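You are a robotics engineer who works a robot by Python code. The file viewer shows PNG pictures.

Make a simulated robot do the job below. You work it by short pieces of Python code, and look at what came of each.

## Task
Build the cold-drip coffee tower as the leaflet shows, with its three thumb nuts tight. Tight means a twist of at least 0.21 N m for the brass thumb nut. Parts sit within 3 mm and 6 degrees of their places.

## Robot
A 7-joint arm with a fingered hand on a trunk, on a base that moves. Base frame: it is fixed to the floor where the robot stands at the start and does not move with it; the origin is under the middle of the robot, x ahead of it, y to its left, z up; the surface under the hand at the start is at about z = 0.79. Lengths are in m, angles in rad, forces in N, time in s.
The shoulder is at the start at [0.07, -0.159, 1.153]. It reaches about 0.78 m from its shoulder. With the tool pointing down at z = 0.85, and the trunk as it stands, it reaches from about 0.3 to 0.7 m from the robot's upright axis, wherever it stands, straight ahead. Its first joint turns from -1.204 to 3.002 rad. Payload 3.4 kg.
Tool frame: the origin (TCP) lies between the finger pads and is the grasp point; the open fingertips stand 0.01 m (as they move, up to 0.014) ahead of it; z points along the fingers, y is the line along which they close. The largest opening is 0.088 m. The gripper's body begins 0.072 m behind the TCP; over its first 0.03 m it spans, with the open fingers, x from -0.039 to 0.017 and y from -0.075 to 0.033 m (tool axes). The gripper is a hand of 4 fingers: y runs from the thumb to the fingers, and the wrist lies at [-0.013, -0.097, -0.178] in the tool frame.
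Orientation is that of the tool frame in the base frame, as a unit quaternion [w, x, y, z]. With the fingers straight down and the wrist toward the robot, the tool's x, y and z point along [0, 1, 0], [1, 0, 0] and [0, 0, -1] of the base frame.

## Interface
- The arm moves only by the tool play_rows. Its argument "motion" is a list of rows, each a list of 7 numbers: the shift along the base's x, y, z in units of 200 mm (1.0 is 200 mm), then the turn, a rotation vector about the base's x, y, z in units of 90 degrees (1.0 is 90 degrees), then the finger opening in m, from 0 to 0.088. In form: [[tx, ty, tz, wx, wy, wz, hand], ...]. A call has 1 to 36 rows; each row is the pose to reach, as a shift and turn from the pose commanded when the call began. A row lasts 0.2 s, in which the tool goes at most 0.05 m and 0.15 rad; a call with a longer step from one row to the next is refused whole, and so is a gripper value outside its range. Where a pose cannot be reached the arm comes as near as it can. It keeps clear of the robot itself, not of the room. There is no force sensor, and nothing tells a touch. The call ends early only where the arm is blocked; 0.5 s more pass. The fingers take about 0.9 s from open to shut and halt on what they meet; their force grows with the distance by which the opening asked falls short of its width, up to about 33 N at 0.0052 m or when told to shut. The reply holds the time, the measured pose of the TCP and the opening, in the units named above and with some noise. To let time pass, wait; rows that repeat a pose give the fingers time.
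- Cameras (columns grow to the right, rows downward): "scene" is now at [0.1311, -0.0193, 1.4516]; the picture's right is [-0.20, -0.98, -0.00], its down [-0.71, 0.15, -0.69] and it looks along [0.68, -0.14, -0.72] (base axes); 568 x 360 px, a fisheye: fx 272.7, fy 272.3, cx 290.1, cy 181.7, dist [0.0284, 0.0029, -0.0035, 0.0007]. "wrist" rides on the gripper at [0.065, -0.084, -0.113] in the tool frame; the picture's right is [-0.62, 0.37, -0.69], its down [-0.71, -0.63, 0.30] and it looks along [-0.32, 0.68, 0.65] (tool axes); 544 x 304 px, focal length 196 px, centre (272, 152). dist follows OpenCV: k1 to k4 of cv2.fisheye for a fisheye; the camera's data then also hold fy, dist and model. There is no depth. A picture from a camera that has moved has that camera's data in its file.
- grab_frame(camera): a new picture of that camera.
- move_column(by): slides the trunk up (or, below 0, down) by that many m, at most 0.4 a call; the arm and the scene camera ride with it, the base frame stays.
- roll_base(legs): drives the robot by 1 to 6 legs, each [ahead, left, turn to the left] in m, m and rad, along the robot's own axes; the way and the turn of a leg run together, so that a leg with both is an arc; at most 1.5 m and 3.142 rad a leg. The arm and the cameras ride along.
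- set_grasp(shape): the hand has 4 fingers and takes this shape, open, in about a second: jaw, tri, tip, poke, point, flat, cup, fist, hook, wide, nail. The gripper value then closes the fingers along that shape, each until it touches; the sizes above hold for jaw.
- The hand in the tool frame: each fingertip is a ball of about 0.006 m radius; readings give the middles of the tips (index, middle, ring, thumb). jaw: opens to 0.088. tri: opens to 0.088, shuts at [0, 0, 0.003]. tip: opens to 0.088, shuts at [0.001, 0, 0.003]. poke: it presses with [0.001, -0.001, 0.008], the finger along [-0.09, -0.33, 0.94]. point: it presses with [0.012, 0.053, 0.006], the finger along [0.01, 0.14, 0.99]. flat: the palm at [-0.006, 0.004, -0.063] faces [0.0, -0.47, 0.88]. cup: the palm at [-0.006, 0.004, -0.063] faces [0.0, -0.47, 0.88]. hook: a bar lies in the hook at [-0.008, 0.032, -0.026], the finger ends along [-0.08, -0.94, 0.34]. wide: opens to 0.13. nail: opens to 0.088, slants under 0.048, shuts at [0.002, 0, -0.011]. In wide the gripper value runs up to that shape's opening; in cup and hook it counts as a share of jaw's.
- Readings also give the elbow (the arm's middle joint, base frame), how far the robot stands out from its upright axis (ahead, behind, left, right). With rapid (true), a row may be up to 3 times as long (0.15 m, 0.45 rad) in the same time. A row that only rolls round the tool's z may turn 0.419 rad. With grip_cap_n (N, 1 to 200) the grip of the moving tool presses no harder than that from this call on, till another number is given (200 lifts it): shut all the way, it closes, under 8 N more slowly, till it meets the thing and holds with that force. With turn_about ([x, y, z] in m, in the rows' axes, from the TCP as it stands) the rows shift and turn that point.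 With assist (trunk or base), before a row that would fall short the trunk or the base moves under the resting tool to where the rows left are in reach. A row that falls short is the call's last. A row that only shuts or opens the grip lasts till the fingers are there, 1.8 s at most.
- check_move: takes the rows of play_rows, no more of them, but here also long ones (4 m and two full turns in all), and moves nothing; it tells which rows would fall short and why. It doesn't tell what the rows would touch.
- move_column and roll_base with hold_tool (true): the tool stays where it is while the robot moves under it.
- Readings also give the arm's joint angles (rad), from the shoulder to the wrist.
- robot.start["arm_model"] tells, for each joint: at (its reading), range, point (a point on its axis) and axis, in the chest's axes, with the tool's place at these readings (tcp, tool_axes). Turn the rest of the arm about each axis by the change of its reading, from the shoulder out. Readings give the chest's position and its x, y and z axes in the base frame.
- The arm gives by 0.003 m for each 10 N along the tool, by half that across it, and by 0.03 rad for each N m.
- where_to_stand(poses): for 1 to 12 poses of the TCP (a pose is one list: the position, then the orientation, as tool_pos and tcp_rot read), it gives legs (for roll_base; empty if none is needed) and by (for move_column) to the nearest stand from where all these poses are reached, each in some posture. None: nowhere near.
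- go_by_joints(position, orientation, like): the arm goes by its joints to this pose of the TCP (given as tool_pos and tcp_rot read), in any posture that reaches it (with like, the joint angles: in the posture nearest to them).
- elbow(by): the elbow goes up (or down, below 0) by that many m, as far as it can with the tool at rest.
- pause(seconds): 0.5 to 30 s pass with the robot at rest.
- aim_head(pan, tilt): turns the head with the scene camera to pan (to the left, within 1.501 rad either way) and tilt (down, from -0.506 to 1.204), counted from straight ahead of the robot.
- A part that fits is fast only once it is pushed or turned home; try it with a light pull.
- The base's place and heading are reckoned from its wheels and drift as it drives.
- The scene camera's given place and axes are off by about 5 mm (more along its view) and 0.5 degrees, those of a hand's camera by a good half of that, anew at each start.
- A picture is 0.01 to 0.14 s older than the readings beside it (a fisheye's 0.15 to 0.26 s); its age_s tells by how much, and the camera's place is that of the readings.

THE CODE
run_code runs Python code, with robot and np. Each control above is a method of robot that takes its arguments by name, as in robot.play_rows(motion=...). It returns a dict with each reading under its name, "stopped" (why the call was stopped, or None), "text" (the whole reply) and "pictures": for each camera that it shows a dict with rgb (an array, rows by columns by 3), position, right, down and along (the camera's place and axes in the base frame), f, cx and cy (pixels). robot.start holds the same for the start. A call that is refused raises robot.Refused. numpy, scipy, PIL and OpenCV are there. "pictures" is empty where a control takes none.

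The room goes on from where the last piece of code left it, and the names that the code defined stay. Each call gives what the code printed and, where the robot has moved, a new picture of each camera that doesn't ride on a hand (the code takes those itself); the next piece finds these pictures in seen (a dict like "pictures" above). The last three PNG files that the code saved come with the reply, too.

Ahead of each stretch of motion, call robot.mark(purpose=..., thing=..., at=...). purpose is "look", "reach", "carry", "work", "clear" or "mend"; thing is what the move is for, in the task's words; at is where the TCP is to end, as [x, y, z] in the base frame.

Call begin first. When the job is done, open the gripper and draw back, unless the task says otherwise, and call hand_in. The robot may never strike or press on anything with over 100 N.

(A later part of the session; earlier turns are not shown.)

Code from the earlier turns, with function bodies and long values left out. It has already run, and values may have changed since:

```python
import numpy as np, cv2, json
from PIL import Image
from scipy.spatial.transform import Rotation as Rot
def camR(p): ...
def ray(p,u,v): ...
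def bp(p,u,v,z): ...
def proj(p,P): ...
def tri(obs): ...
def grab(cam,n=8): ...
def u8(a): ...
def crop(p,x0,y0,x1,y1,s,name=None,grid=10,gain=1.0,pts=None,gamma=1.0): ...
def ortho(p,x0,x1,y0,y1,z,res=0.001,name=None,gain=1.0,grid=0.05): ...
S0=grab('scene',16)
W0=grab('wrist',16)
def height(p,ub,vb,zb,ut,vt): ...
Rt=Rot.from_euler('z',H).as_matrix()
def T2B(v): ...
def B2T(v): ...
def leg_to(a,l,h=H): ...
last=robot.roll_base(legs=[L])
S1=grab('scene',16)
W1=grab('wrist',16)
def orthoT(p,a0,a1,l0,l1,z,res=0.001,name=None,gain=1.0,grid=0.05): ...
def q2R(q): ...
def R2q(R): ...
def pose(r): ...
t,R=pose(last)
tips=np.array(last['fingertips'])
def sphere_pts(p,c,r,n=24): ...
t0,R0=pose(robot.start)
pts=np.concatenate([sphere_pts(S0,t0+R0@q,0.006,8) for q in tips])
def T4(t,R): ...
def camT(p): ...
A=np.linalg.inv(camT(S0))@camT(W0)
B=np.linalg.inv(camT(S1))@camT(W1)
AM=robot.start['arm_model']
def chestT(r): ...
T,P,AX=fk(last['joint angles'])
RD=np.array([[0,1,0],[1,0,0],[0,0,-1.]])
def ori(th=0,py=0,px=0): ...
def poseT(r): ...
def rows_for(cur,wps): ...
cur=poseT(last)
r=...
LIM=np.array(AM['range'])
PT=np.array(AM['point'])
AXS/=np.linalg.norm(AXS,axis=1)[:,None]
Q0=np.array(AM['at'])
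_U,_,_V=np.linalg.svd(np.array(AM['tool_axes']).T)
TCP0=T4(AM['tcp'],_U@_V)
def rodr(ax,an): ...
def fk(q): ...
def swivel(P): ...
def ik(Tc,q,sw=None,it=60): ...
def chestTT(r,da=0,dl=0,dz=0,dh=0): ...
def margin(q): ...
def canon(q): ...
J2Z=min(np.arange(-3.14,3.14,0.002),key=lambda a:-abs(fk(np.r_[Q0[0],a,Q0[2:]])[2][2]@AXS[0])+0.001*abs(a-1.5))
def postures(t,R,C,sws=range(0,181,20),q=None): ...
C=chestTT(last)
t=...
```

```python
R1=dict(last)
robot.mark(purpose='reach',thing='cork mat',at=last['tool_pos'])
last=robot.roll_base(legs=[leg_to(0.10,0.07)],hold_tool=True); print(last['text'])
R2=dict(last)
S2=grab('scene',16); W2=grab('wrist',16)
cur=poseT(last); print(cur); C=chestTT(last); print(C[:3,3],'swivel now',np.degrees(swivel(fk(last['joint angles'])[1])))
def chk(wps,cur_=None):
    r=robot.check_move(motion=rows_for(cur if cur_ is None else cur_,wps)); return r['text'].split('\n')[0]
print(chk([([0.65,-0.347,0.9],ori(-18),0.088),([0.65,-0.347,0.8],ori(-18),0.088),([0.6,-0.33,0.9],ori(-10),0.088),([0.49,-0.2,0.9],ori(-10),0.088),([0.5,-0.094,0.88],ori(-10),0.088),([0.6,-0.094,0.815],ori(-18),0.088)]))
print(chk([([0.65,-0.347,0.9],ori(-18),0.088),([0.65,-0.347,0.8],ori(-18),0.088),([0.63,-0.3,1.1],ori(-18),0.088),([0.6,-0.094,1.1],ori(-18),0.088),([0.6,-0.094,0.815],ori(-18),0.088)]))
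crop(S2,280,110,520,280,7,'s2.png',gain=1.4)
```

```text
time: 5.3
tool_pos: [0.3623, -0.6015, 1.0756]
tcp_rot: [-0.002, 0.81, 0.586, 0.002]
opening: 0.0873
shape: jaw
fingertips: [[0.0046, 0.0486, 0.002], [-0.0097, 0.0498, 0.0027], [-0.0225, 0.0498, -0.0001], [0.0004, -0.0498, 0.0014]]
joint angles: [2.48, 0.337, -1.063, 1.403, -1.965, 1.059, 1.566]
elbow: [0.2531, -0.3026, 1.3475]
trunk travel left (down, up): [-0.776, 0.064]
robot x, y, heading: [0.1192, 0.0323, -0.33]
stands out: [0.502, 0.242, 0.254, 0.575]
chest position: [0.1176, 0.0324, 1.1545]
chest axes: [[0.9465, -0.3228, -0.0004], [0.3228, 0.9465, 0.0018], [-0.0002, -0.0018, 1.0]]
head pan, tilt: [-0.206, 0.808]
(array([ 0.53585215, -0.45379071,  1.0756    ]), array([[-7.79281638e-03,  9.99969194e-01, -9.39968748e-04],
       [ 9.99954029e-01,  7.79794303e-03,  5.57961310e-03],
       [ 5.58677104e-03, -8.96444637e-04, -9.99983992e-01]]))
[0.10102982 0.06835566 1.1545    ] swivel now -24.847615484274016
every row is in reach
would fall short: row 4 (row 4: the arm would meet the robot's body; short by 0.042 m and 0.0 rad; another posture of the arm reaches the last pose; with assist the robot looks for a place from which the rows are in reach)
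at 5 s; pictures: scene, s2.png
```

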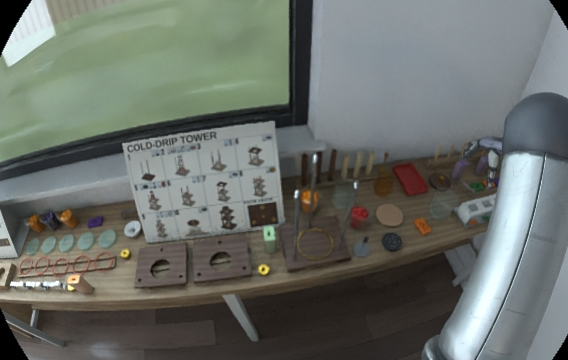

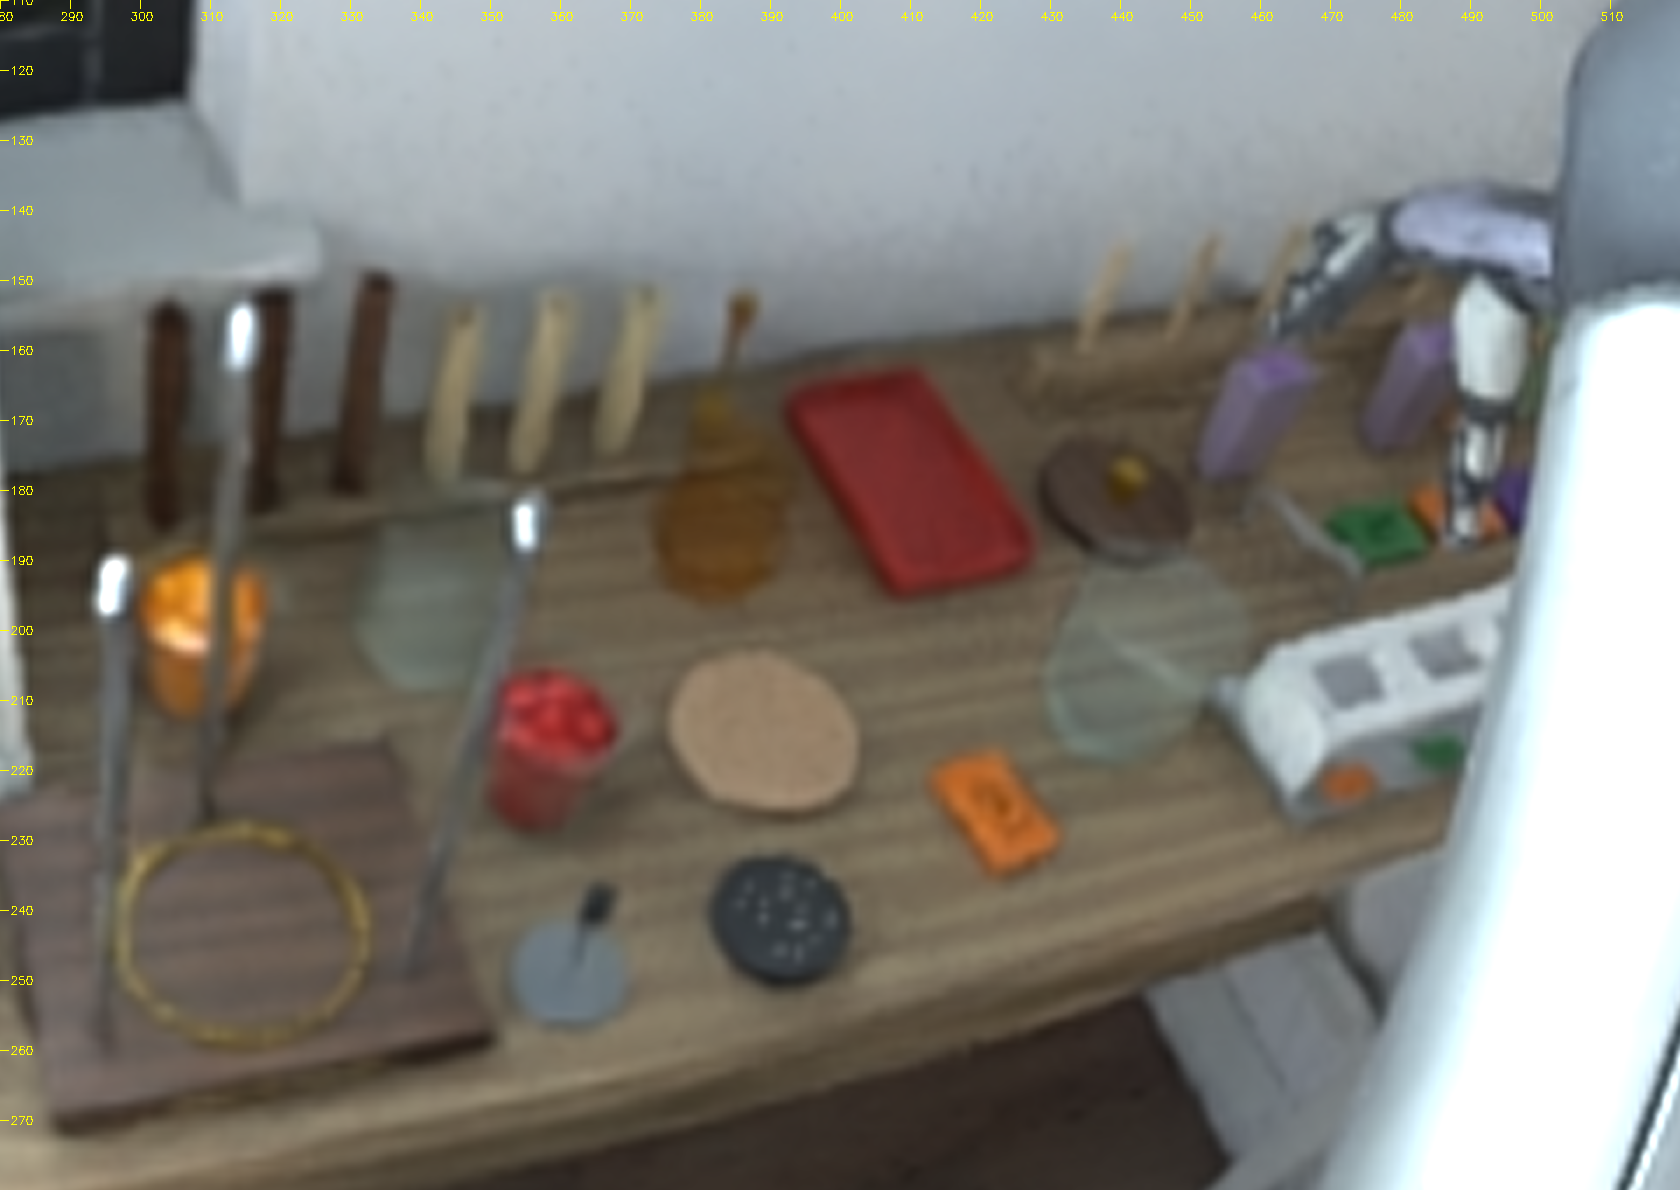

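```python
from scipy.spatial.transform import Slerp
from scipy.interpolate import PchipInterpolator
LOG=[]
cmd=[cur[0].copy(),ori(0),0.088]
def path(start,wps,v=0.035,w=0.11,ease=True):
    """smooth rows through waypoints (t,R,g); v m per row, w rad per row at most"""
    K=[start]+list(wps); R0=start[1]
    ts=np.array([k[0] for k in K],float); gs=np.array([k[2] for k in K],float)
    rv=[np.zeros(3)]
    for k in K[1:]:
        r=Rot.from_matrix(k[1]@R0.T).as_rotvec(); n=np.linalg.norm(r)
        if n>1e-6:
            r2=r*(1-2*np.pi/n)
            if np.linalg.norm(r2-rv[-1])<np.linalg.norm(r-rv[-1]): r=r2
        rv.append(r)
    rv=np.array(rv)
    d=np.maximum(np.maximum(np.linalg.norm(np.diff(ts,axis=0),axis=1)/v,np.linalg.norm(np.diff(rv,axis=0),axis=1)/w),1e-3)
    s=np.r_[0,np.cumsum(d)]; f=PchipInterpolator(s,np.c_[ts,rv,gs]) if len(K)>2 else (lambda x:np.array([np.interp(x,s,c) for c in np.c_[ts,rv,gs].T]).T)
    x=np.linspace(0,s[-1],600); Y=f(x)
    dd=np.maximum(np.maximum(np.linalg.norm(np.diff(Y[:,:3],axis=0),axis=1)/v,np.linalg.norm(np.diff(Y[:,3:6],axis=0),axis=1)/w),1e-7)
    S=np.r_[0,np.cumsum(dd)]; L=S[-1]
    n=max(1,int(np.ceil(L+(1.0 if ease and L>1.5 else 0)-1e-6))); st=np.ones(n)
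    if ease and n>=3: st[0]=0.55; st[-1]=0.45
    u=np.cumsum(st)/st.sum()*L
    Y=f(np.interp(u,S,x))
    return [(y[:3],Rot.from_rotvec(y[3:6]).as_matrix()@R0,float(np.clip(y[6],0,0.13))) for y in Y]
def play(P,**kw):
    global last,cmd
    while P:
        Q,P=P[:36],P[36:]
        r=robot.play_rows(motion=rows_for(cmd[:2],Q),**kw); last=r
        cmd=[np.array(Q[-1][0],float),Q[-1][1],Q[-1][2]]
        t,R=poseT(r); e=t-cmd[0]; er=Rot.from_matrix(R@cmd[1].T).as_rotvec()
        LOG.append((r,[c.copy() if hasattr(c,'copy') else c for c in cmd]))
        print('t %.1f'%r['time'],'pos',t.round(4),'err mm',(e*1000).round(1),'mrad',(er*1000).round(0),'open',r['opening'],'stopped',r['stopped'])
        if r['stopped']: print(r['text']); return False
    return True
def go(wps,v=0.035,w=0.11,**kw): return play(path(cmd,wps,v,w),**kw)
def mark(purpose,thing,t): robot.mark(purpose=purpose,thing=thing,at=[float(x) for x in T2B(t)])
VIEWS={}
def snap(name,cam,n=12,stand=None):
    p=grab(cam,n); del p['raw']; p['cam']=cam; p['stand']=STAND if stand is None else stand; p['r']=dict(last); p['cmd']=list(cmd); VIEWS[name]=p; return p
for n,p,c,s,r in(('S0',S0,'scene',0,robot.start),('W0',W0,'wrist',0,robot.start),('S1',S1,'scene',1,R1),('W1',W1,'wrist',1,R1),('S2',S2,'scene',2,R2),('W2',W2,'wrist',2,R2)):
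    p['cam']=c; p['stand']=s; p['r']=r; VIEWS[n]=p
STAND=2
mark('reach','cork mat',[0.65,-0.347,0.8])
last=robot.set_grasp(shape='wide'); print(last['text'])
go([([0.60,-0.365,0.98],ori(-10),0.11)])
W3=snap('W3','wrist'); S3=snap('S3','scene')
print(last['text'])
crop(W3,0,0,400,304,4,'w.png',gain=1.3,grid=20)
```

```text
time: 6.2
tool_pos: [0.3624, -0.6015, 1.0757]
tcp_rot: [-0.002, 0.81, 0.586, 0.002]
opening: 0.1287
shape: wide
fingertips: [[0.0049, 0.0713, -0.0119], [-0.0089, 0.0693, -0.0097], [-0.0236, 0.0692, -0.012], [-0.0001, -0.0698, -0.0131]]
joint angles: [2.48, 0.337, -1.065, 1.403, -1.965, 1.059, 1.566]
elbow: [0.2531, -0.3026, 1.3475]
trunk travel left (down, up): [-0.776, 0.064]
robot x, y, heading: [0.1192, 0.0323, -0.33]
stands out: [0.519, 0.242, 0.254, 0.574]
chest position: [0.1177, 0.0325, 1.1545]
chest axes: [[0.9465, -0.3228, -0.0004], [0.3228, 0.9465, 0.0017], [-0.0001, -0.0018, 1.0]]
head pan, tilt: [-0.206, 0.808]
t 8.7 pos [ 0.601  -0.3646  0.9805] err mm [1.  0.4 0.5] mrad [8. 3. 6.] open 0.1102 stopped None
time: 8.7
tool_pos: [0.4526, -0.5379, 0.9805]
tcp_rot: [-0.004, 0.859, 0.513, 0.002]
opening: 0.1102
shape: wide
fingertips: [[0.0049, 0.06, -0.0047], [-0.0094, 0.0608, -0.0028], [-0.0237, 0.0609, -0.0074], [-0.0002, -0.0605, -0.0047]]
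joint angles: [2.342, 0.162, -0.785, 1.651, -1.663, 0.668, 1.553]
elbow: [0.308, -0.2668, 1.3278]
joints allow a turn about the tool's z of: [0.873, -1.571]
trunk travel left (down, up): [-0.776, 0.064]
robot x, y, heading: [0.1192, 0.0323, -0.33]
stands out: [0.573, 0.242, 0.254, 0.478]
chest position: [0.118, 0.0328, 1.1547]
chest axes: [[0.9465, -0.3228, -0.0006], [0.3228, 0.9465, 0.0014], [0.0001, -0.0015, 1.0]]
head pan, tilt: [-0.206, 0.808]
at 9 s; pictures: scene, w.png
```

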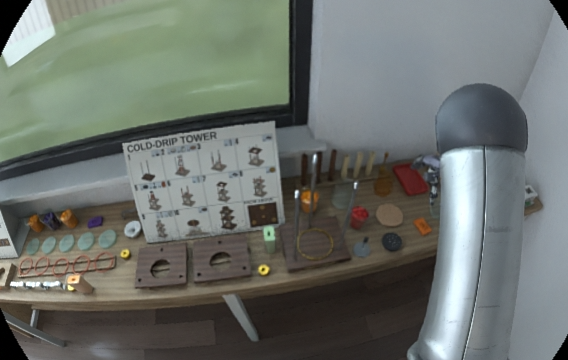

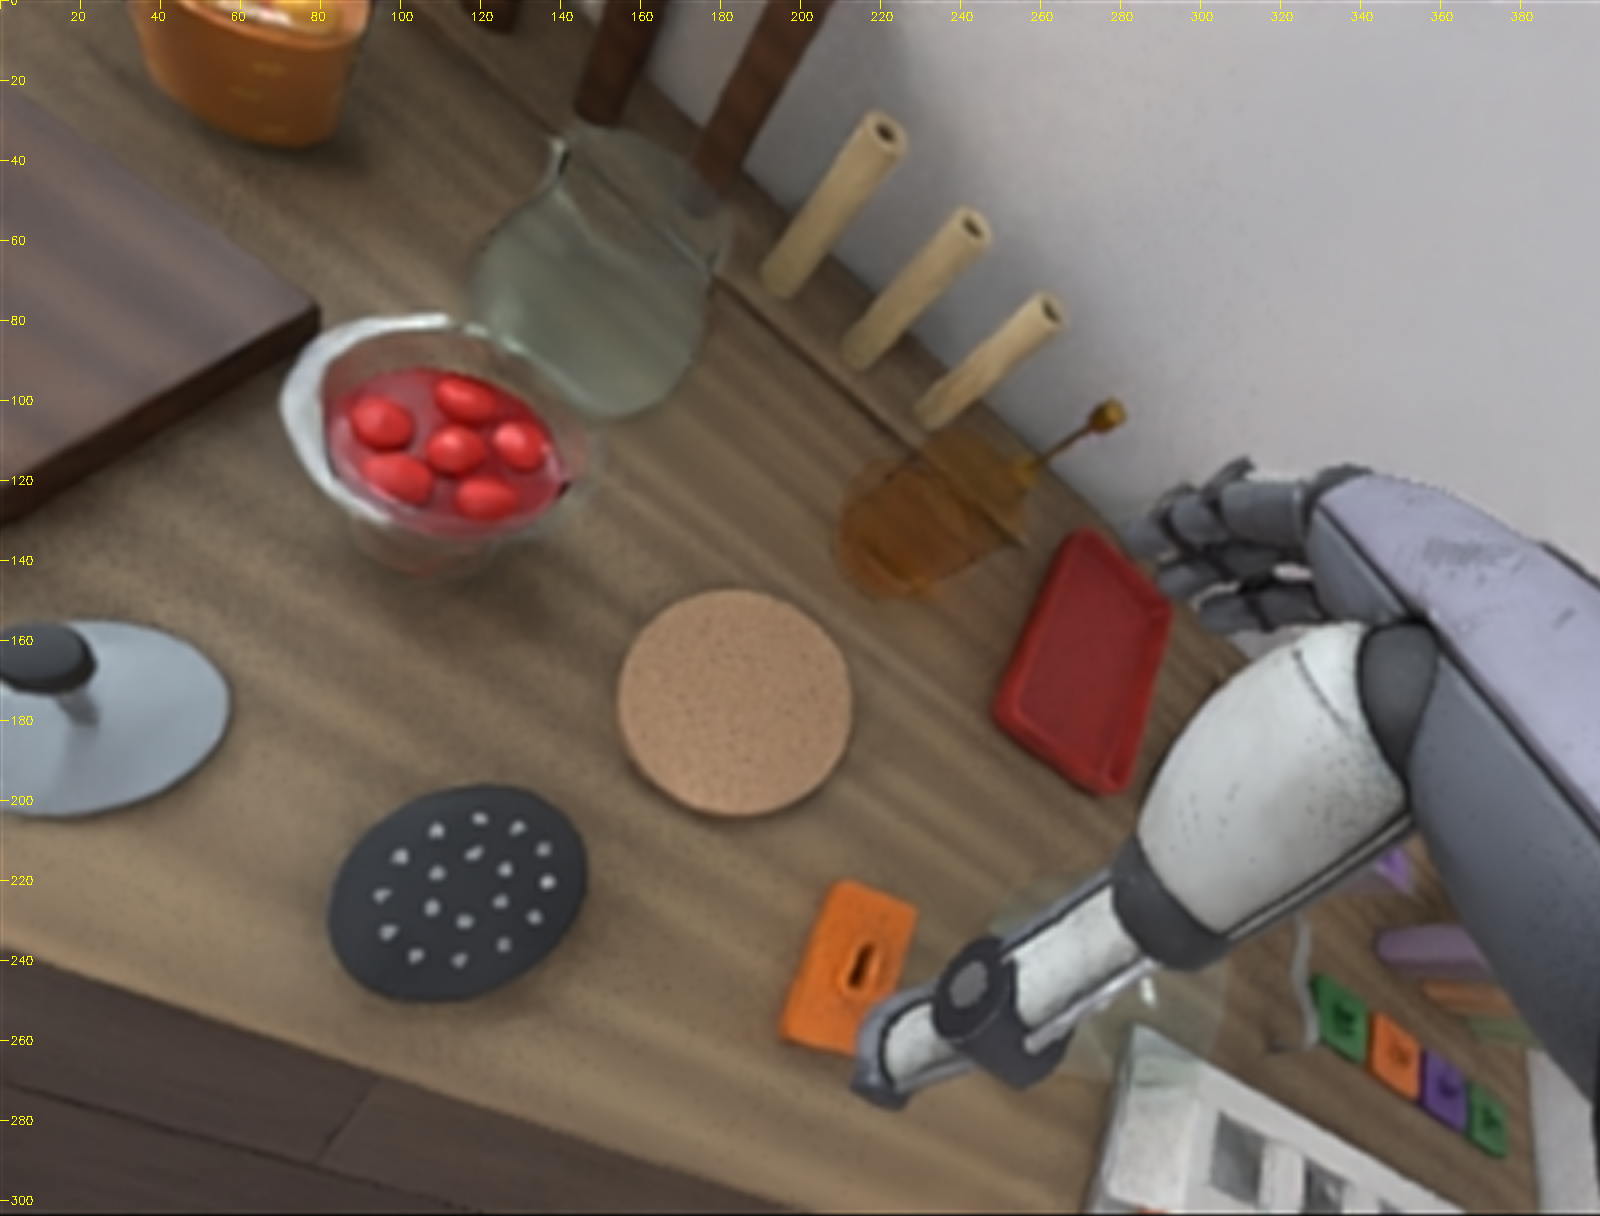

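```python
from scipy.optimize import least_squares
from scipy.ndimage import map_coordinates, gaussian_filter
PAR={}; PRI={}
def setp(n,v,sig=None,mu=None):
    PAR[n]=np.array(v,float)
    if sig is not None: PRI[n]=(np.array(v if mu is None else mu,float),np.ones(len(v))*np.array(sig,float))
def se3(x): return T4(x[:3],cv2.Rodrigues(np.array(x[3:6],float))[0])
TB=T4([0,0,0],Rt.T)
def standT(s,par=None):
    par=PAR if par is None else par
    x=par.get('st%d'%s)
    if x is None: return np.eye(4)
    piv=np.array([0.6,-0.1,0]); R=rodr([0,0,1],x[2]); return T4(piv-R@piv+[x[0],x[1],0],R)
def viewT(n,par=None):
    par=PAR if par is None else par
    p=VIEWS[n]
    if 'T0' not in p: p['T0']=TB@camT(p)
    T=standT(p['stand'],par)@p['T0']@se3(par['m_'+p['cam']])
    if 'n_'+n in par: T=T@se3(par['n_'+n])
    return T
def vw(n,par=None):
    p=VIEWS[n]; T=viewT(n,par); q={k:p[k] for k in('rgb','f','cx','cy','fy','dist','model') if k in p}
    q.update(position=T[:3,3],right=T[:3,0],down=T[:3,1],along=T[:3,2]); return q
setp('m_wrist',[0]*6,[.003]*3+[.005]*3); setp('m_scene',[0]*6,[.005,.005,.008]+[.009]*3)
setp('st0',[0,0,0],[.006,.006,.01]); setp('st1',[0,0,0],[.004,.004,.008])
AN=np.linspace(0,2*np.pi,96,endpoint=False); CS=np.c_[np.cos(AN),np.sin(AN),0*AN]
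def circ(x,y,z,r): return CS*r+[x,y,z]
SHP={}   # name -> (param names, function giving points of a convex body)
def cyl(name,v,sig=(1,1,.003,.02,1),zb=None):
    setp(name,v,sig)
    SHP[name]=([name],lambda par,n=name:np.r_[circ(par[n][0],par[n][1],par[n][2],par[n][4]),circ(par[n][0],par[n][1],par[n][3],par[n][4])])
EDG={}; PTS={}
def find_edges(vn,sn,rng=3.0,keep=None,thr=4.0,step=1.5,sign=None):
    p=vw(vn); uv=proj(p,SHP[sn][1](PAR)).astype(np.float32)
    h=cv2.convexHull(uv,clockwise=False)[:,0].astype(float); h=np.r_[h,h[:1]]
    s=np.r_[0,np.cumsum(np.linalg.norm(np.diff(h,axis=0),axis=1))]; x=np.arange(0,s[-1],step)
    f=lambda x:np.c_[np.interp(x%s[-1],s,h[:,0]),np.interp(x%s[-1],s,h[:,1])]
    c=f(x); t=f(x+1)-f(x-1); t/=np.linalg.norm(t,axis=1)[:,None]; n=np.c_[t[:,1],-t[:,0]]
    if np.mean(np.sum(n*(c-c.mean(0)),1))<0: n=-n
    d=np.arange(-rng-0.5,rng+0.51,0.125); im=p['rgb']; Hh,Ww=im.shape[:2]
    prof=0
    for o in(-0.7,0,0.7):
        X=c[:,None]+n[:,None]*d[None,:,None]+t[:,None]*o
        prof=prof+np.stack([map_coordinates(im[...,k],[X[...,1],X[...,0]],order=3,mode='nearest') for k in range(3)],-1)/3
    g=prof[:,8:]-prof[:,:-8]; dd=d[4:-4]
    G=np.linalg.norm(g,axis=2) if sign is None else g@np.array(sign,float)/np.linalg.norm(sign)
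    i=np.argmax(G*np.exp(-0.5*(dd/(1.5*rng))**2),1); m=G[np.arange(len(c)),i]
    e=c+n*dd[i][:,None]
    ok=(m>thr)&(i>0)&(i<len(dd)-1)&(e[:,0]>2)&(e[:,0]<Ww-3)&(e[:,1]>2)&(e[:,1]<Hh-3)
    if keep is not None: ok&=keep(e,n)
    EDG[vn,sn]=(e[ok],n[ok]); return ok.sum()
def resid(par,views=None,shapes=None,detail=False):
    out={}; V={}; Sx={}
    for (vn,sn),(e,n) in EDG.items():
        if (views and vn not in views) or (shapes and sn not in shapes) or not len(e): continue
        if vn not in V: V[vn]=vw(vn,par)
        if sn not in Sx: Sx[sn]=SHP[sn][1](par)
        uv=proj(V[vn],Sx[sn]); out[vn,sn]=(np.sum(e*n,1)-(n@uv.T).max(1))*(1 if detail else min(1,(20/len(e))**0.5)/0.4)
    for (vn,pn),(u,sg) in PTS.items():
        if (views and vn not in views) or (shapes and pn not in shapes): continue
        if vn not in V: V[vn]=vw(vn,par)
        X=PFN[pn](par,vn) if pn in PFN else par[pn]
        out[vn,pn]=(u-proj(V[vn],X))*(1 if detail else 1/sg)
    return out
PFN={}
def solve(free,views=None,shapes=None,show=True,nfev=15):
    free=[f for f in free if f in PAR]; sz=[len(PAR[f]) for f in free]; off=np.r_[0,np.cumsum(sz)]
    def unpack(x):
        par=dict(PAR)
        for f,a,b in zip(free,off[:-1],off[1:]): par[f]=x[a:b]
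        return par
    def fun(x):
        par=unpack(x); r=np.concatenate(list(resid(par,views,shapes).values()))
        r=np.sign(r)*np.sqrt(2*2.25*(np.sqrt(1+r*r/2.25)-1)+1e-18) if ROB==1 else np.sign(r)*np.sqrt(2.25*np.log1p(r*r/2.25)+1e-18)
        return np.concatenate([r]+[(par[f]-PRI[f][0])/PRI[f][1] for f in free if f in PRI])
    x=np.concatenate([PAR[f] for f in free]); lam=1e-6; r=fun(x)
    for it in range(nfev):
        J=np.stack([(fun(x+1e-5*e)-r)/1e-5 for e in np.eye(len(x))],1); A=J.T@J
        for _ in range(8):
            dx=-np.linalg.solve(A+lam*np.diag(np.diag(A))+1e-6*np.eye(len(x)),J.T@r); r2=fun(x+dx)
            if r2@r2<=r@r: break
            lam*=10
        else: break
        gain=r@r-r2@r2; x=x+dx; r=r2; lam/=10
        if gain<0.02: break
    sd=np.sqrt(np.diag(np.linalg.inv(A+1e-6*np.eye(len(x)))))
    for f,a,b in zip(free,off[:-1],off[1:]):
        PAR[f]=x[a:b].copy()
        if show and (show is True and not f.startswith(('n_','dot')) or show is not True and f in show): print(f,PAR[f].round(4),'sd',(sd[a:b]*1000).round(1))
    if show: print('cost %.0f n %d'%(r@r,len(r)))
ROB=1
def report(views=None,shapes=None):
    for k,r in resid(PAR,views,shapes,True).items():
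        if not k[1].startswith('dot'): print(k,len(r),('mean %.2f mad %.2f'%(np.median(r),np.median(abs(r)))) if len(r)>2 else r.round(1),end='; ')
    print()
def overlay(vn,box,s,name,shapes=None,gain=1.3,extra=None,edges=True,gamma=1.0,grid=10):
    p=vw(vn); o=crop(p,*box,s,gain=gain,gamma=gamma,grid=grid); x0,y0=box[:2]
    for sn in (SHP if shapes is None else shapes):
        X=SHP[sn][1](PAR)
        if np.min((X-p['position'])@p['along'])<0.02: continue
        uv=(proj(p,X)-[x0,y0])*s; h=cv2.convexHull(uv.astype(np.float32))
        cv2.polylines(o,[np.round(h*16).astype(np.int32)],True,(0,255,255),1,cv2.LINE_AA,4)
        if edges and (vn,sn) in EDG:
            for q in EDG[vn,sn][0]: cv2.circle(o,tuple(np.round((q-[x0,y0])*s).astype(int).tolist()),1,(255,0,255),-1)
    if extra is not None:
        for q in proj(p,np.array(extra).reshape(-1,3)):
            if abs(q).max()<3000: cv2.circle(o,tuple(np.round((q-[x0,y0])*s).astype(int).tolist()),1,(0,255,0),-1)
    if name: Image.fromarray(o).save(name)
    return o
def blob(vn,u,v,r=2.5,sgn=1):
    g=sgn*VIEWS[vn]['rgb'].mean(2); c=np.array([u,v],float)
    for _ in range(4):
        yy,xx=np.mgrid[-r:r+.01:.25,-r:r+.01:.25]; m=xx**2+yy**2<=r*r
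        a=map_coordinates(g,[c[1]+yy,c[0]+xx],order=1)[m]; w=np.clip(a-(a.min()+0.4*np.ptp(a)),0,None)
        c=c+[(w*xx[m]).sum()/w.sum(),(w*yy[m]).sum()/w.sum()]
    return c
def addpt(pn,obs,sg=0.5):
    for vn,uv in obs.items(): PTS[vn,pn]=(np.array(uv,float),sg)
    if pn not in PAR and pn not in PFN:
        X,e=tri([(vw(vn),*uv) for vn,uv in obs.items()]); setp(pn,X); return X
print(bp(vw('W3'),183.7,175.5,0.795),bp(vw('W2'),155.3,132.8,0.795))
o=[crop(VIEWS[n],*b,8,gain=1.3) for n,b in(('W0',(150,130,210,190)),('W1',(60,115,120,175)),('W2',(60,115,120,175)))]
Image.fromarray(np.hstack(o)).save('w.png')
crop(W2,0,0,400,304,4,'w2.png',gain=1.3,grid=20)
```

```text
[ 0.65096867 -0.34512836  0.795     ] [ 0.65119257 -0.34355582  0.795     ]
at 9 s; pictures: w.png, w2.png
```

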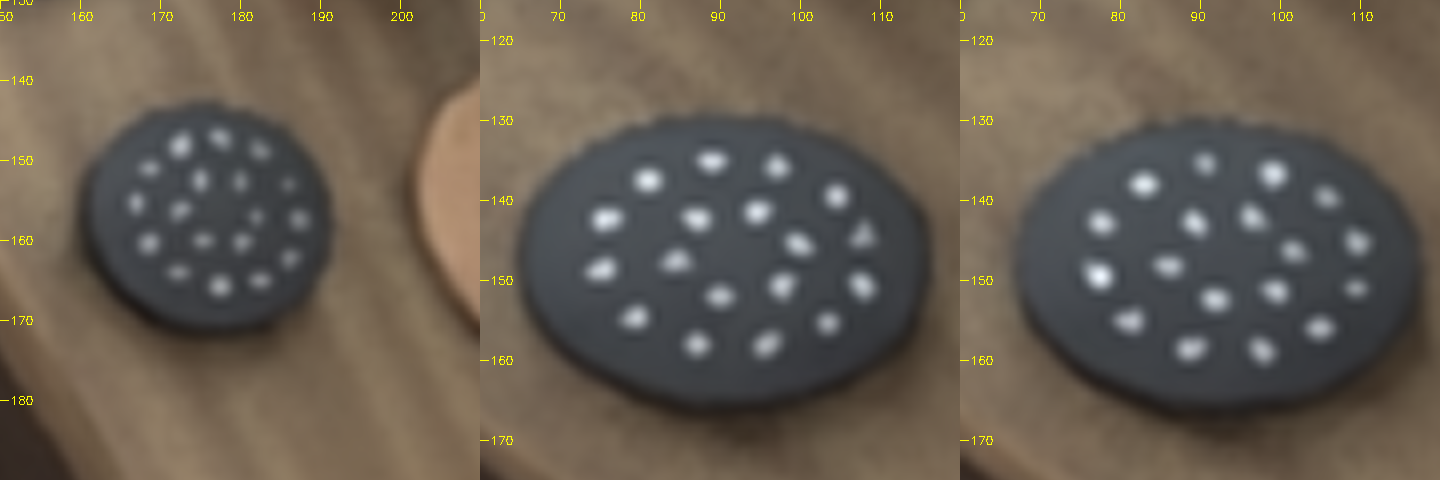

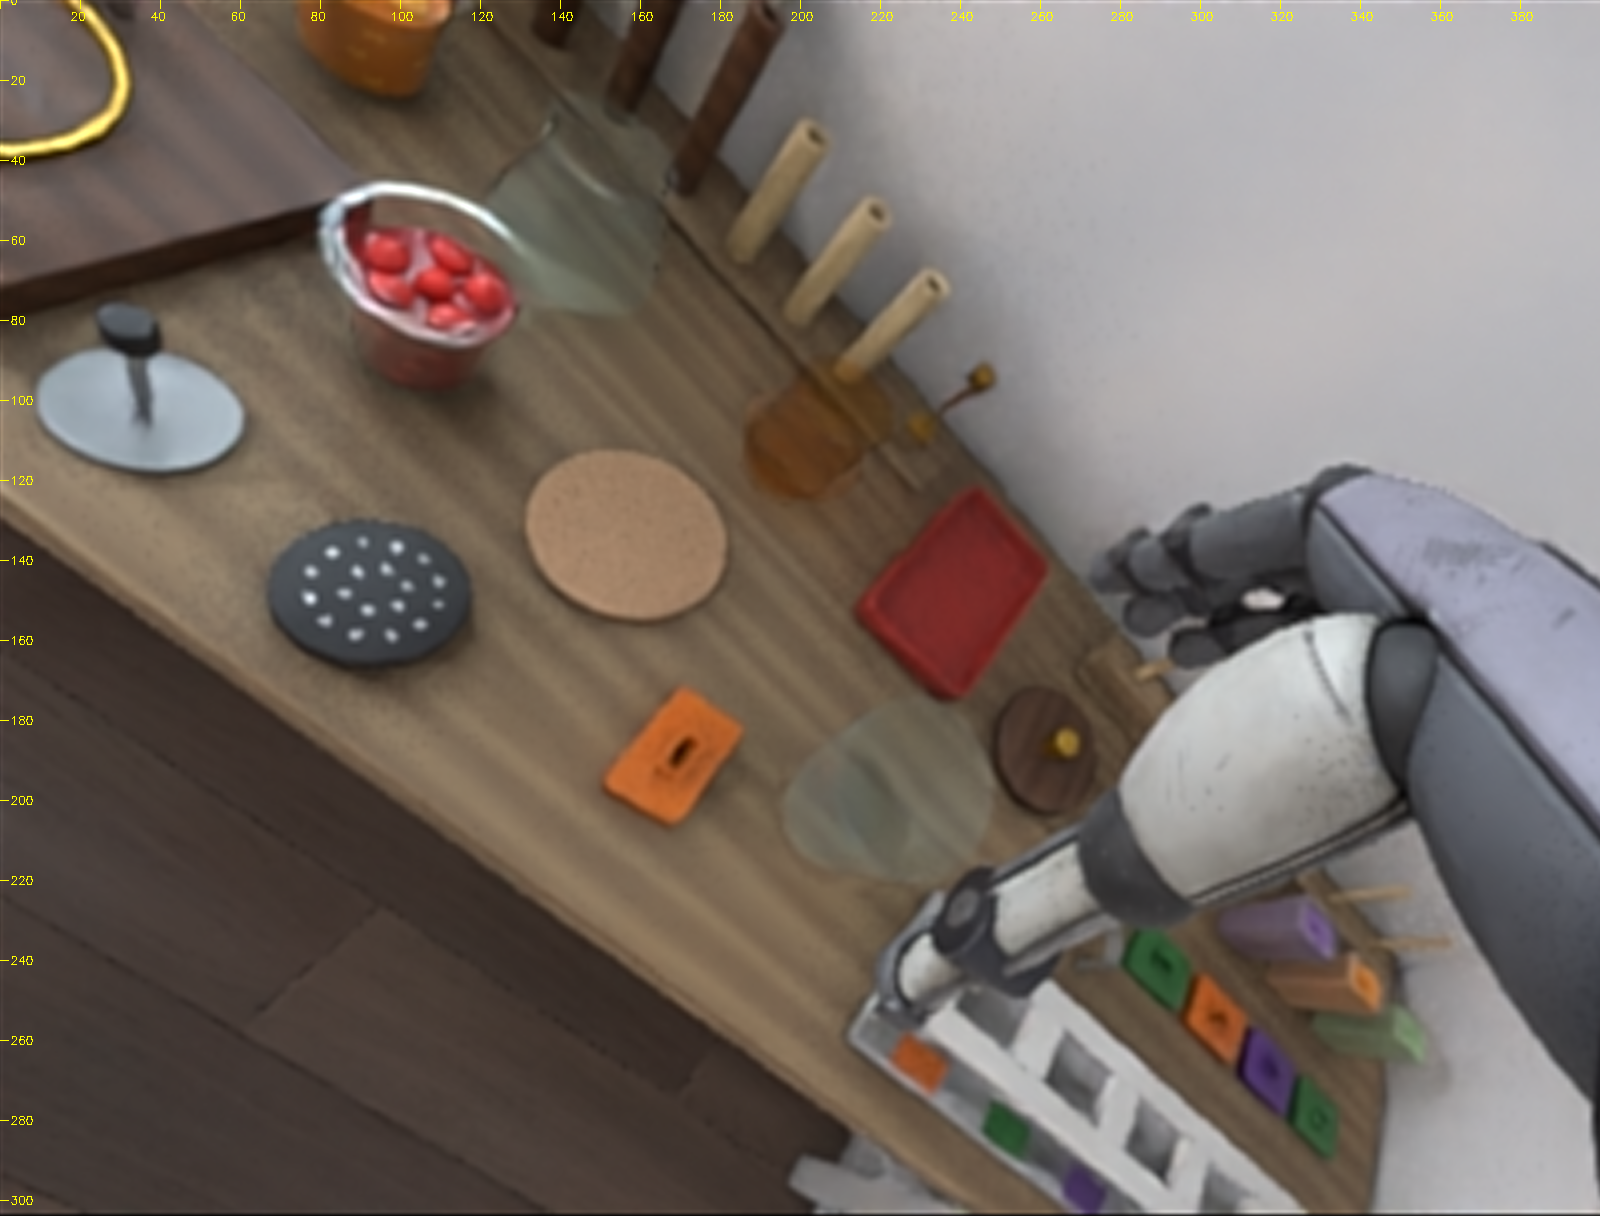

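```python
go([([0.648,-0.346,0.885],ori(-18),0.105)])
W4=snap('W4','wrist'); S4=snap('S4','scene')
print(last['joint angles'],last['elbow'],last['fingertips'])
crop(W4,0,0,400,304,4,'w.png',gain=1.3,grid=20)
MNT=T4([0.0651,-0.0838,-0.1125],np.eye(3))
for n in('W0','W1','W2','W3','W4'):
    p=VIEWS[n]; Tc=camT(p); Tr=T4(*pose(p['r'])); Tj=chestT(p['r'])@fk(p['r']['joint angles'])[0]
    for T in(Tr,Tj)+((np.linalg.inv(TB)@T4(p['cmd'][0],p['cmd'][1]),) if 'cmd' in p else ()):
        M=np.linalg.inv(T)@Tc; print(n,(M[:3,3]*1000).round(1),(Rot.from_matrix(M[:3,:3]).as_rotvec()*1000).round(1))
```

```text
t 10.1 pos [ 0.6472 -0.3446  0.8853] err mm [-0.8  1.4  0.3] mrad [8. 0. 9.] open 0.1047 stopped None
[2.08, 0.194, -0.593, 1.496, -1.391, 0.443, 1.517] [0.3435, -0.2857, 1.2656] [[0.0043, 0.0583, -0.003], [-0.0088, 0.0584, -0.0011], [-0.024, 0.0593, -0.0053], [-0.0001, -0.0587, -0.0029]]
W0 [  65.5  -83.5 -112.2] [-787.4  760.6 2240.3]
W0 [  62.4  -82.7 -110.1] [-782.4  761.1 2243. ]
W1 [  64.8  -84.1 -111.4] [-785.8  767.5 2241.2]
W1 [  62.9  -84.1 -111.1] [-785.8  762.9 2243. ]
W2 [  65.4  -82.8 -111.8] [-788.2  761.1 2242.6]
W2 [  62.1  -84.3 -109.7] [-783.4  762.5 2244.6]
W3 [  64.9  -83.9 -112.7] [-783.9  760.5 2243.2]
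W3 [  62.4  -83.2 -109.9] [-783.2  763.3 2245.6]
W3 [  64.1  -82.8 -114.1] [-770.   759.8 2242.6]
W4 [  64.8  -82.4 -113.5] [-788.1  763.6 2241.7]
W4 [  63.2  -82.5 -111.2] [-783.8  764.  2240.8]
W4 [  64.2  -83.8 -114.5] [-773.2  766.4 2238.6]
at 10 s; pictures: scene, w.png
```

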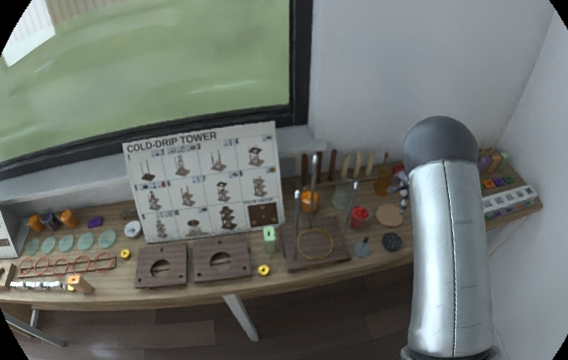

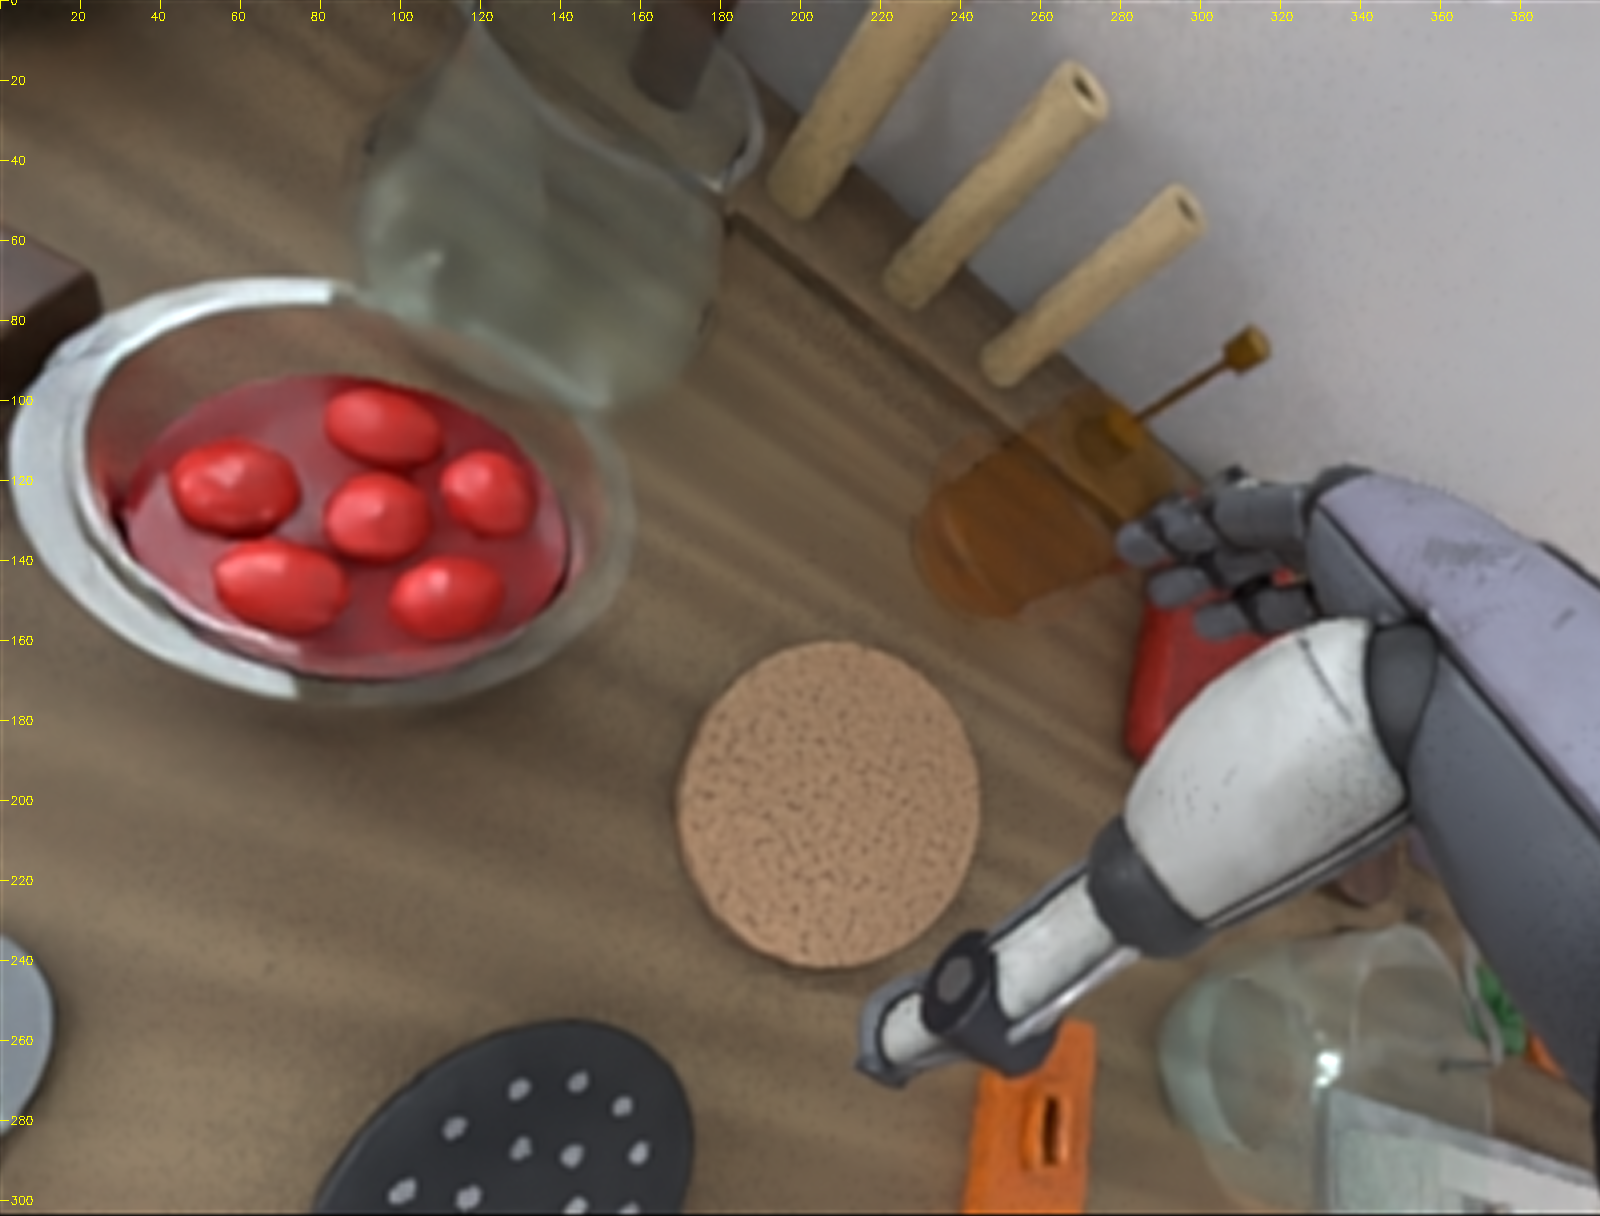

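```python
PTS.clear()
addpt('sp4',{'W1':blob('W1',202,32.3,2,-1),'W2':blob('W2',203,33.8,2,-1),'W3':blob('W3',221.3,33,2.5,-1)})
addpt('sp5',{'W1':blob('W1',217.8,51.5,2,-1),'W2':blob('W2',219,53,2,-1),'W3':blob('W3',243,56.8,2.5,-1),'W4':blob('W4',271,21.8,3.5,-1)})
addpt('sp6',{'W1':blob('W1',232.3,70,2,-1),'W2':blob('W2',233.5,71,2,-1),'W3':blob('W3',262.3,77.7,2.5,-1),'W4':blob('W4',296.5,51.7,3.5,-1)})
addpt('slot',{'W0':blob('W0',219,203,2.5,-1),'W1':blob('W1',169.7,187,3.5,-1),'W2':blob('W2',171,187.7,3.5,-1),'W3':blob('W3',215.5,241.3,5,-1)},1.0)
addpt('vknob',{'W1':(244.5,93.5),'W2':(245.5,94.5),'W3':(276.7,104),'W4':(311.7,87.5),'S0':(438,162.3),'S1':(400,176.5),'S2':(386.3,154)},0.7)
addpt('lknob',{'W1':blob('W1',265.7,184.7,3.5),'W2':blob('W2',266.7,185.7,3.5),'S0':(486.7,198.3),'S1':(456.7,200.3),'S2':(441.3,177.7)},0.7)
d3=[(109.2,207.7),(120,204.7),(129.5,207),(136,212.3),(137,220.5),(133.7,229.3),(126,236.2),(114.8,240),(104,239),(97,233),(95.5,223.5),(100,214.2),(109.3,218.3),(118.5,213.3),(126.5,217.3),(125.2,225.5),(116.2,230.3),(108.2,227)]
for i,q in enumerate(d3):
    q=blob('W3',*q,3); X=bp(vw('W3'),*q,0.80); setp('dot%d'%i,X); PTS['W3','dot%d'%i]=(q,0.6)
    for vn,rr in(('W1',2.5),('W2',2.5),('W4',4.5)):
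        u=proj(vw(vn),X)
        if u[1]<297:
            b=blob(vn,*u,rr+0.7); b=blob(vn,*b,rr); PTS[vn,'dot%d'%i]=(b,0.7)
            if i<3: print(vn,(b-u).round(1))
cyl('cork',[0.651,-0.345,0.789,0.795,0.043]); cyl('sieve',[0.558,-0.309,0.789,0.80,0.029]); cyl('tdisc',[0.558,-0.219,0.789,0.792,0.024]); cyl('lid',[0.738,-0.607,0.795,0.803,0.042],(1,1,.02,.02,1))
setp('corkT',[0.651,-0.345,0.795,0.043]); SHP['corkT']=(['corkT'],lambda par:circ(*par['corkT'])); del SHP['cork']
setp('ring',[0.597,-0.095,0.81,0.05]); SHP['ring']=(['ring'],lambda par:circ(*par['ring']))
for n in VIEWS: setp('n_'+n,[0]*6,[.0004]*3+[.0012]*3)
pn=[k for k in PAR if k.startswith(('sp','slot','vknob','lknob','dot'))]
solve(['m_wrist','m_scene','st0','st1']+pn); report()
o=[overlay(n,b,6,None) for n,b in(('S0',(310,180,510,260)),('S1',(285,190,485,310)),('S2',(280,170,480,270)))]
Image.fromarray(np.vstack(o)).save('s.png')
o=[overlay(n,(0,0,280,260),3,None) for n in('W0','W1','W3','W4')]
Image.fromarray(np.vstack([np.hstack(o[:2]),np.hstack(o[2:])])).save('w.png')
```

```text
W1 [-0.4 -1.2]
W2 [-0.3 -1.5]
W4 [2.2 0. ]
W1 [-0.8 -1. ]
W2 [-0.3 -0.7]
W4 [2.1 0.6]
W1 [-0.1 -1. ]
W2 [-0.3 -1.4]
W4 [ 2.1 -0.2]
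m_wrist [ 0.0008  0.0021 -0.0015  0.0054  0.0047 -0.0047] sd [2.7 2.4 2.7 3.2 3.1 3.7]
m_scene [-0.0009 -0.0017  0.0023  0.0054 -0.0053 -0.0077] sd [4.3 4.3 6.9 5.7 5.2 6.4]
st0 [-0.0022 -0.0023  0.0009] sd [3.4 2.1 7.5]
st1 [-0.0003 -0.0003  0.0008] sd [0.6 0.3 2.4]
sp4 [ 0.8351 -0.2545  0.8959] sd [4.8 2.4 4.3]
sp5 [ 0.8345 -0.3002  0.8974] sd [3.  2.2 3.2]
sp6 [ 0.8328 -0.3465  0.8982] sd [2.8 2.1 3.2]
slot [ 0.5878 -0.437   0.8052] sd [2.8 2.6 5.6]
vknob [ 0.8349 -0.4018  0.8814] sd [3.2 2.3 3.4]
lknob [ 0.74   -0.6055  0.8239] sd [6.8 5.5 8.4]
cost 31 n 194
('W1', 'sp4') 2 [ 0.1 -0.3]; ('W2', 'sp4') 2 [ 0.3 -0.3]; ('W3', 'sp4') 2 [-0.2  0.4]; ('W1', 'sp5') 2 [0.2 0.1]; ('W2', 'sp5') 2 [0.2 0. ]; ('W3', 'sp5') 2 [-0.5  1. ]; ('W4', 'sp5') 2 [ 0.1 -0.5]; ('W1', 'sp6') 2 [0.1 0.1]; ('W2', 'sp6') 2 [ 0.1 -0.1]; ('W3', 'sp6') 2 [-0.3  0.6]; ('W4', 'sp6') 2 [ 0.1 -0.4]; ('W0', 'slot') 2 [ 0.2 -0.5]; ('W1', 'slot') 2 [ 0.4 -0.1]; ('W2', 'slot') 2 [0.4 0.3]; ('W3', 'slot') 2 [-0.7  0.4]; ('W1', 'vknob') 2 [ 0.1 -0. ]; ('W2', 'vknob') 2 [ 0.1 -0.3]; ('W3', 'vknob') 2 [-0.5  0.4]; ('W4', 'vknob') 2 [ 0.2 -0. ]; ('S0', 'vknob') 2 [0.1 0.2]; ('S1', 'vknob') 2 [-0.2 -0.3]; ('S2', 'vknob') 2 [ 0.1 -0.1]; ('W1', 'lknob') 2 [0.1 0.1]; ('W2', 'lknob') 2 [-0.  -0.3]; ('S0', 'lknob') 2 [0.1 0.1]; ('S1', 'lknob') 2 [-0.  -0.1]; ('S2', 'lknob') 2 [0.1 0.3];
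at 10 s; pictures: s.png, w.png
```

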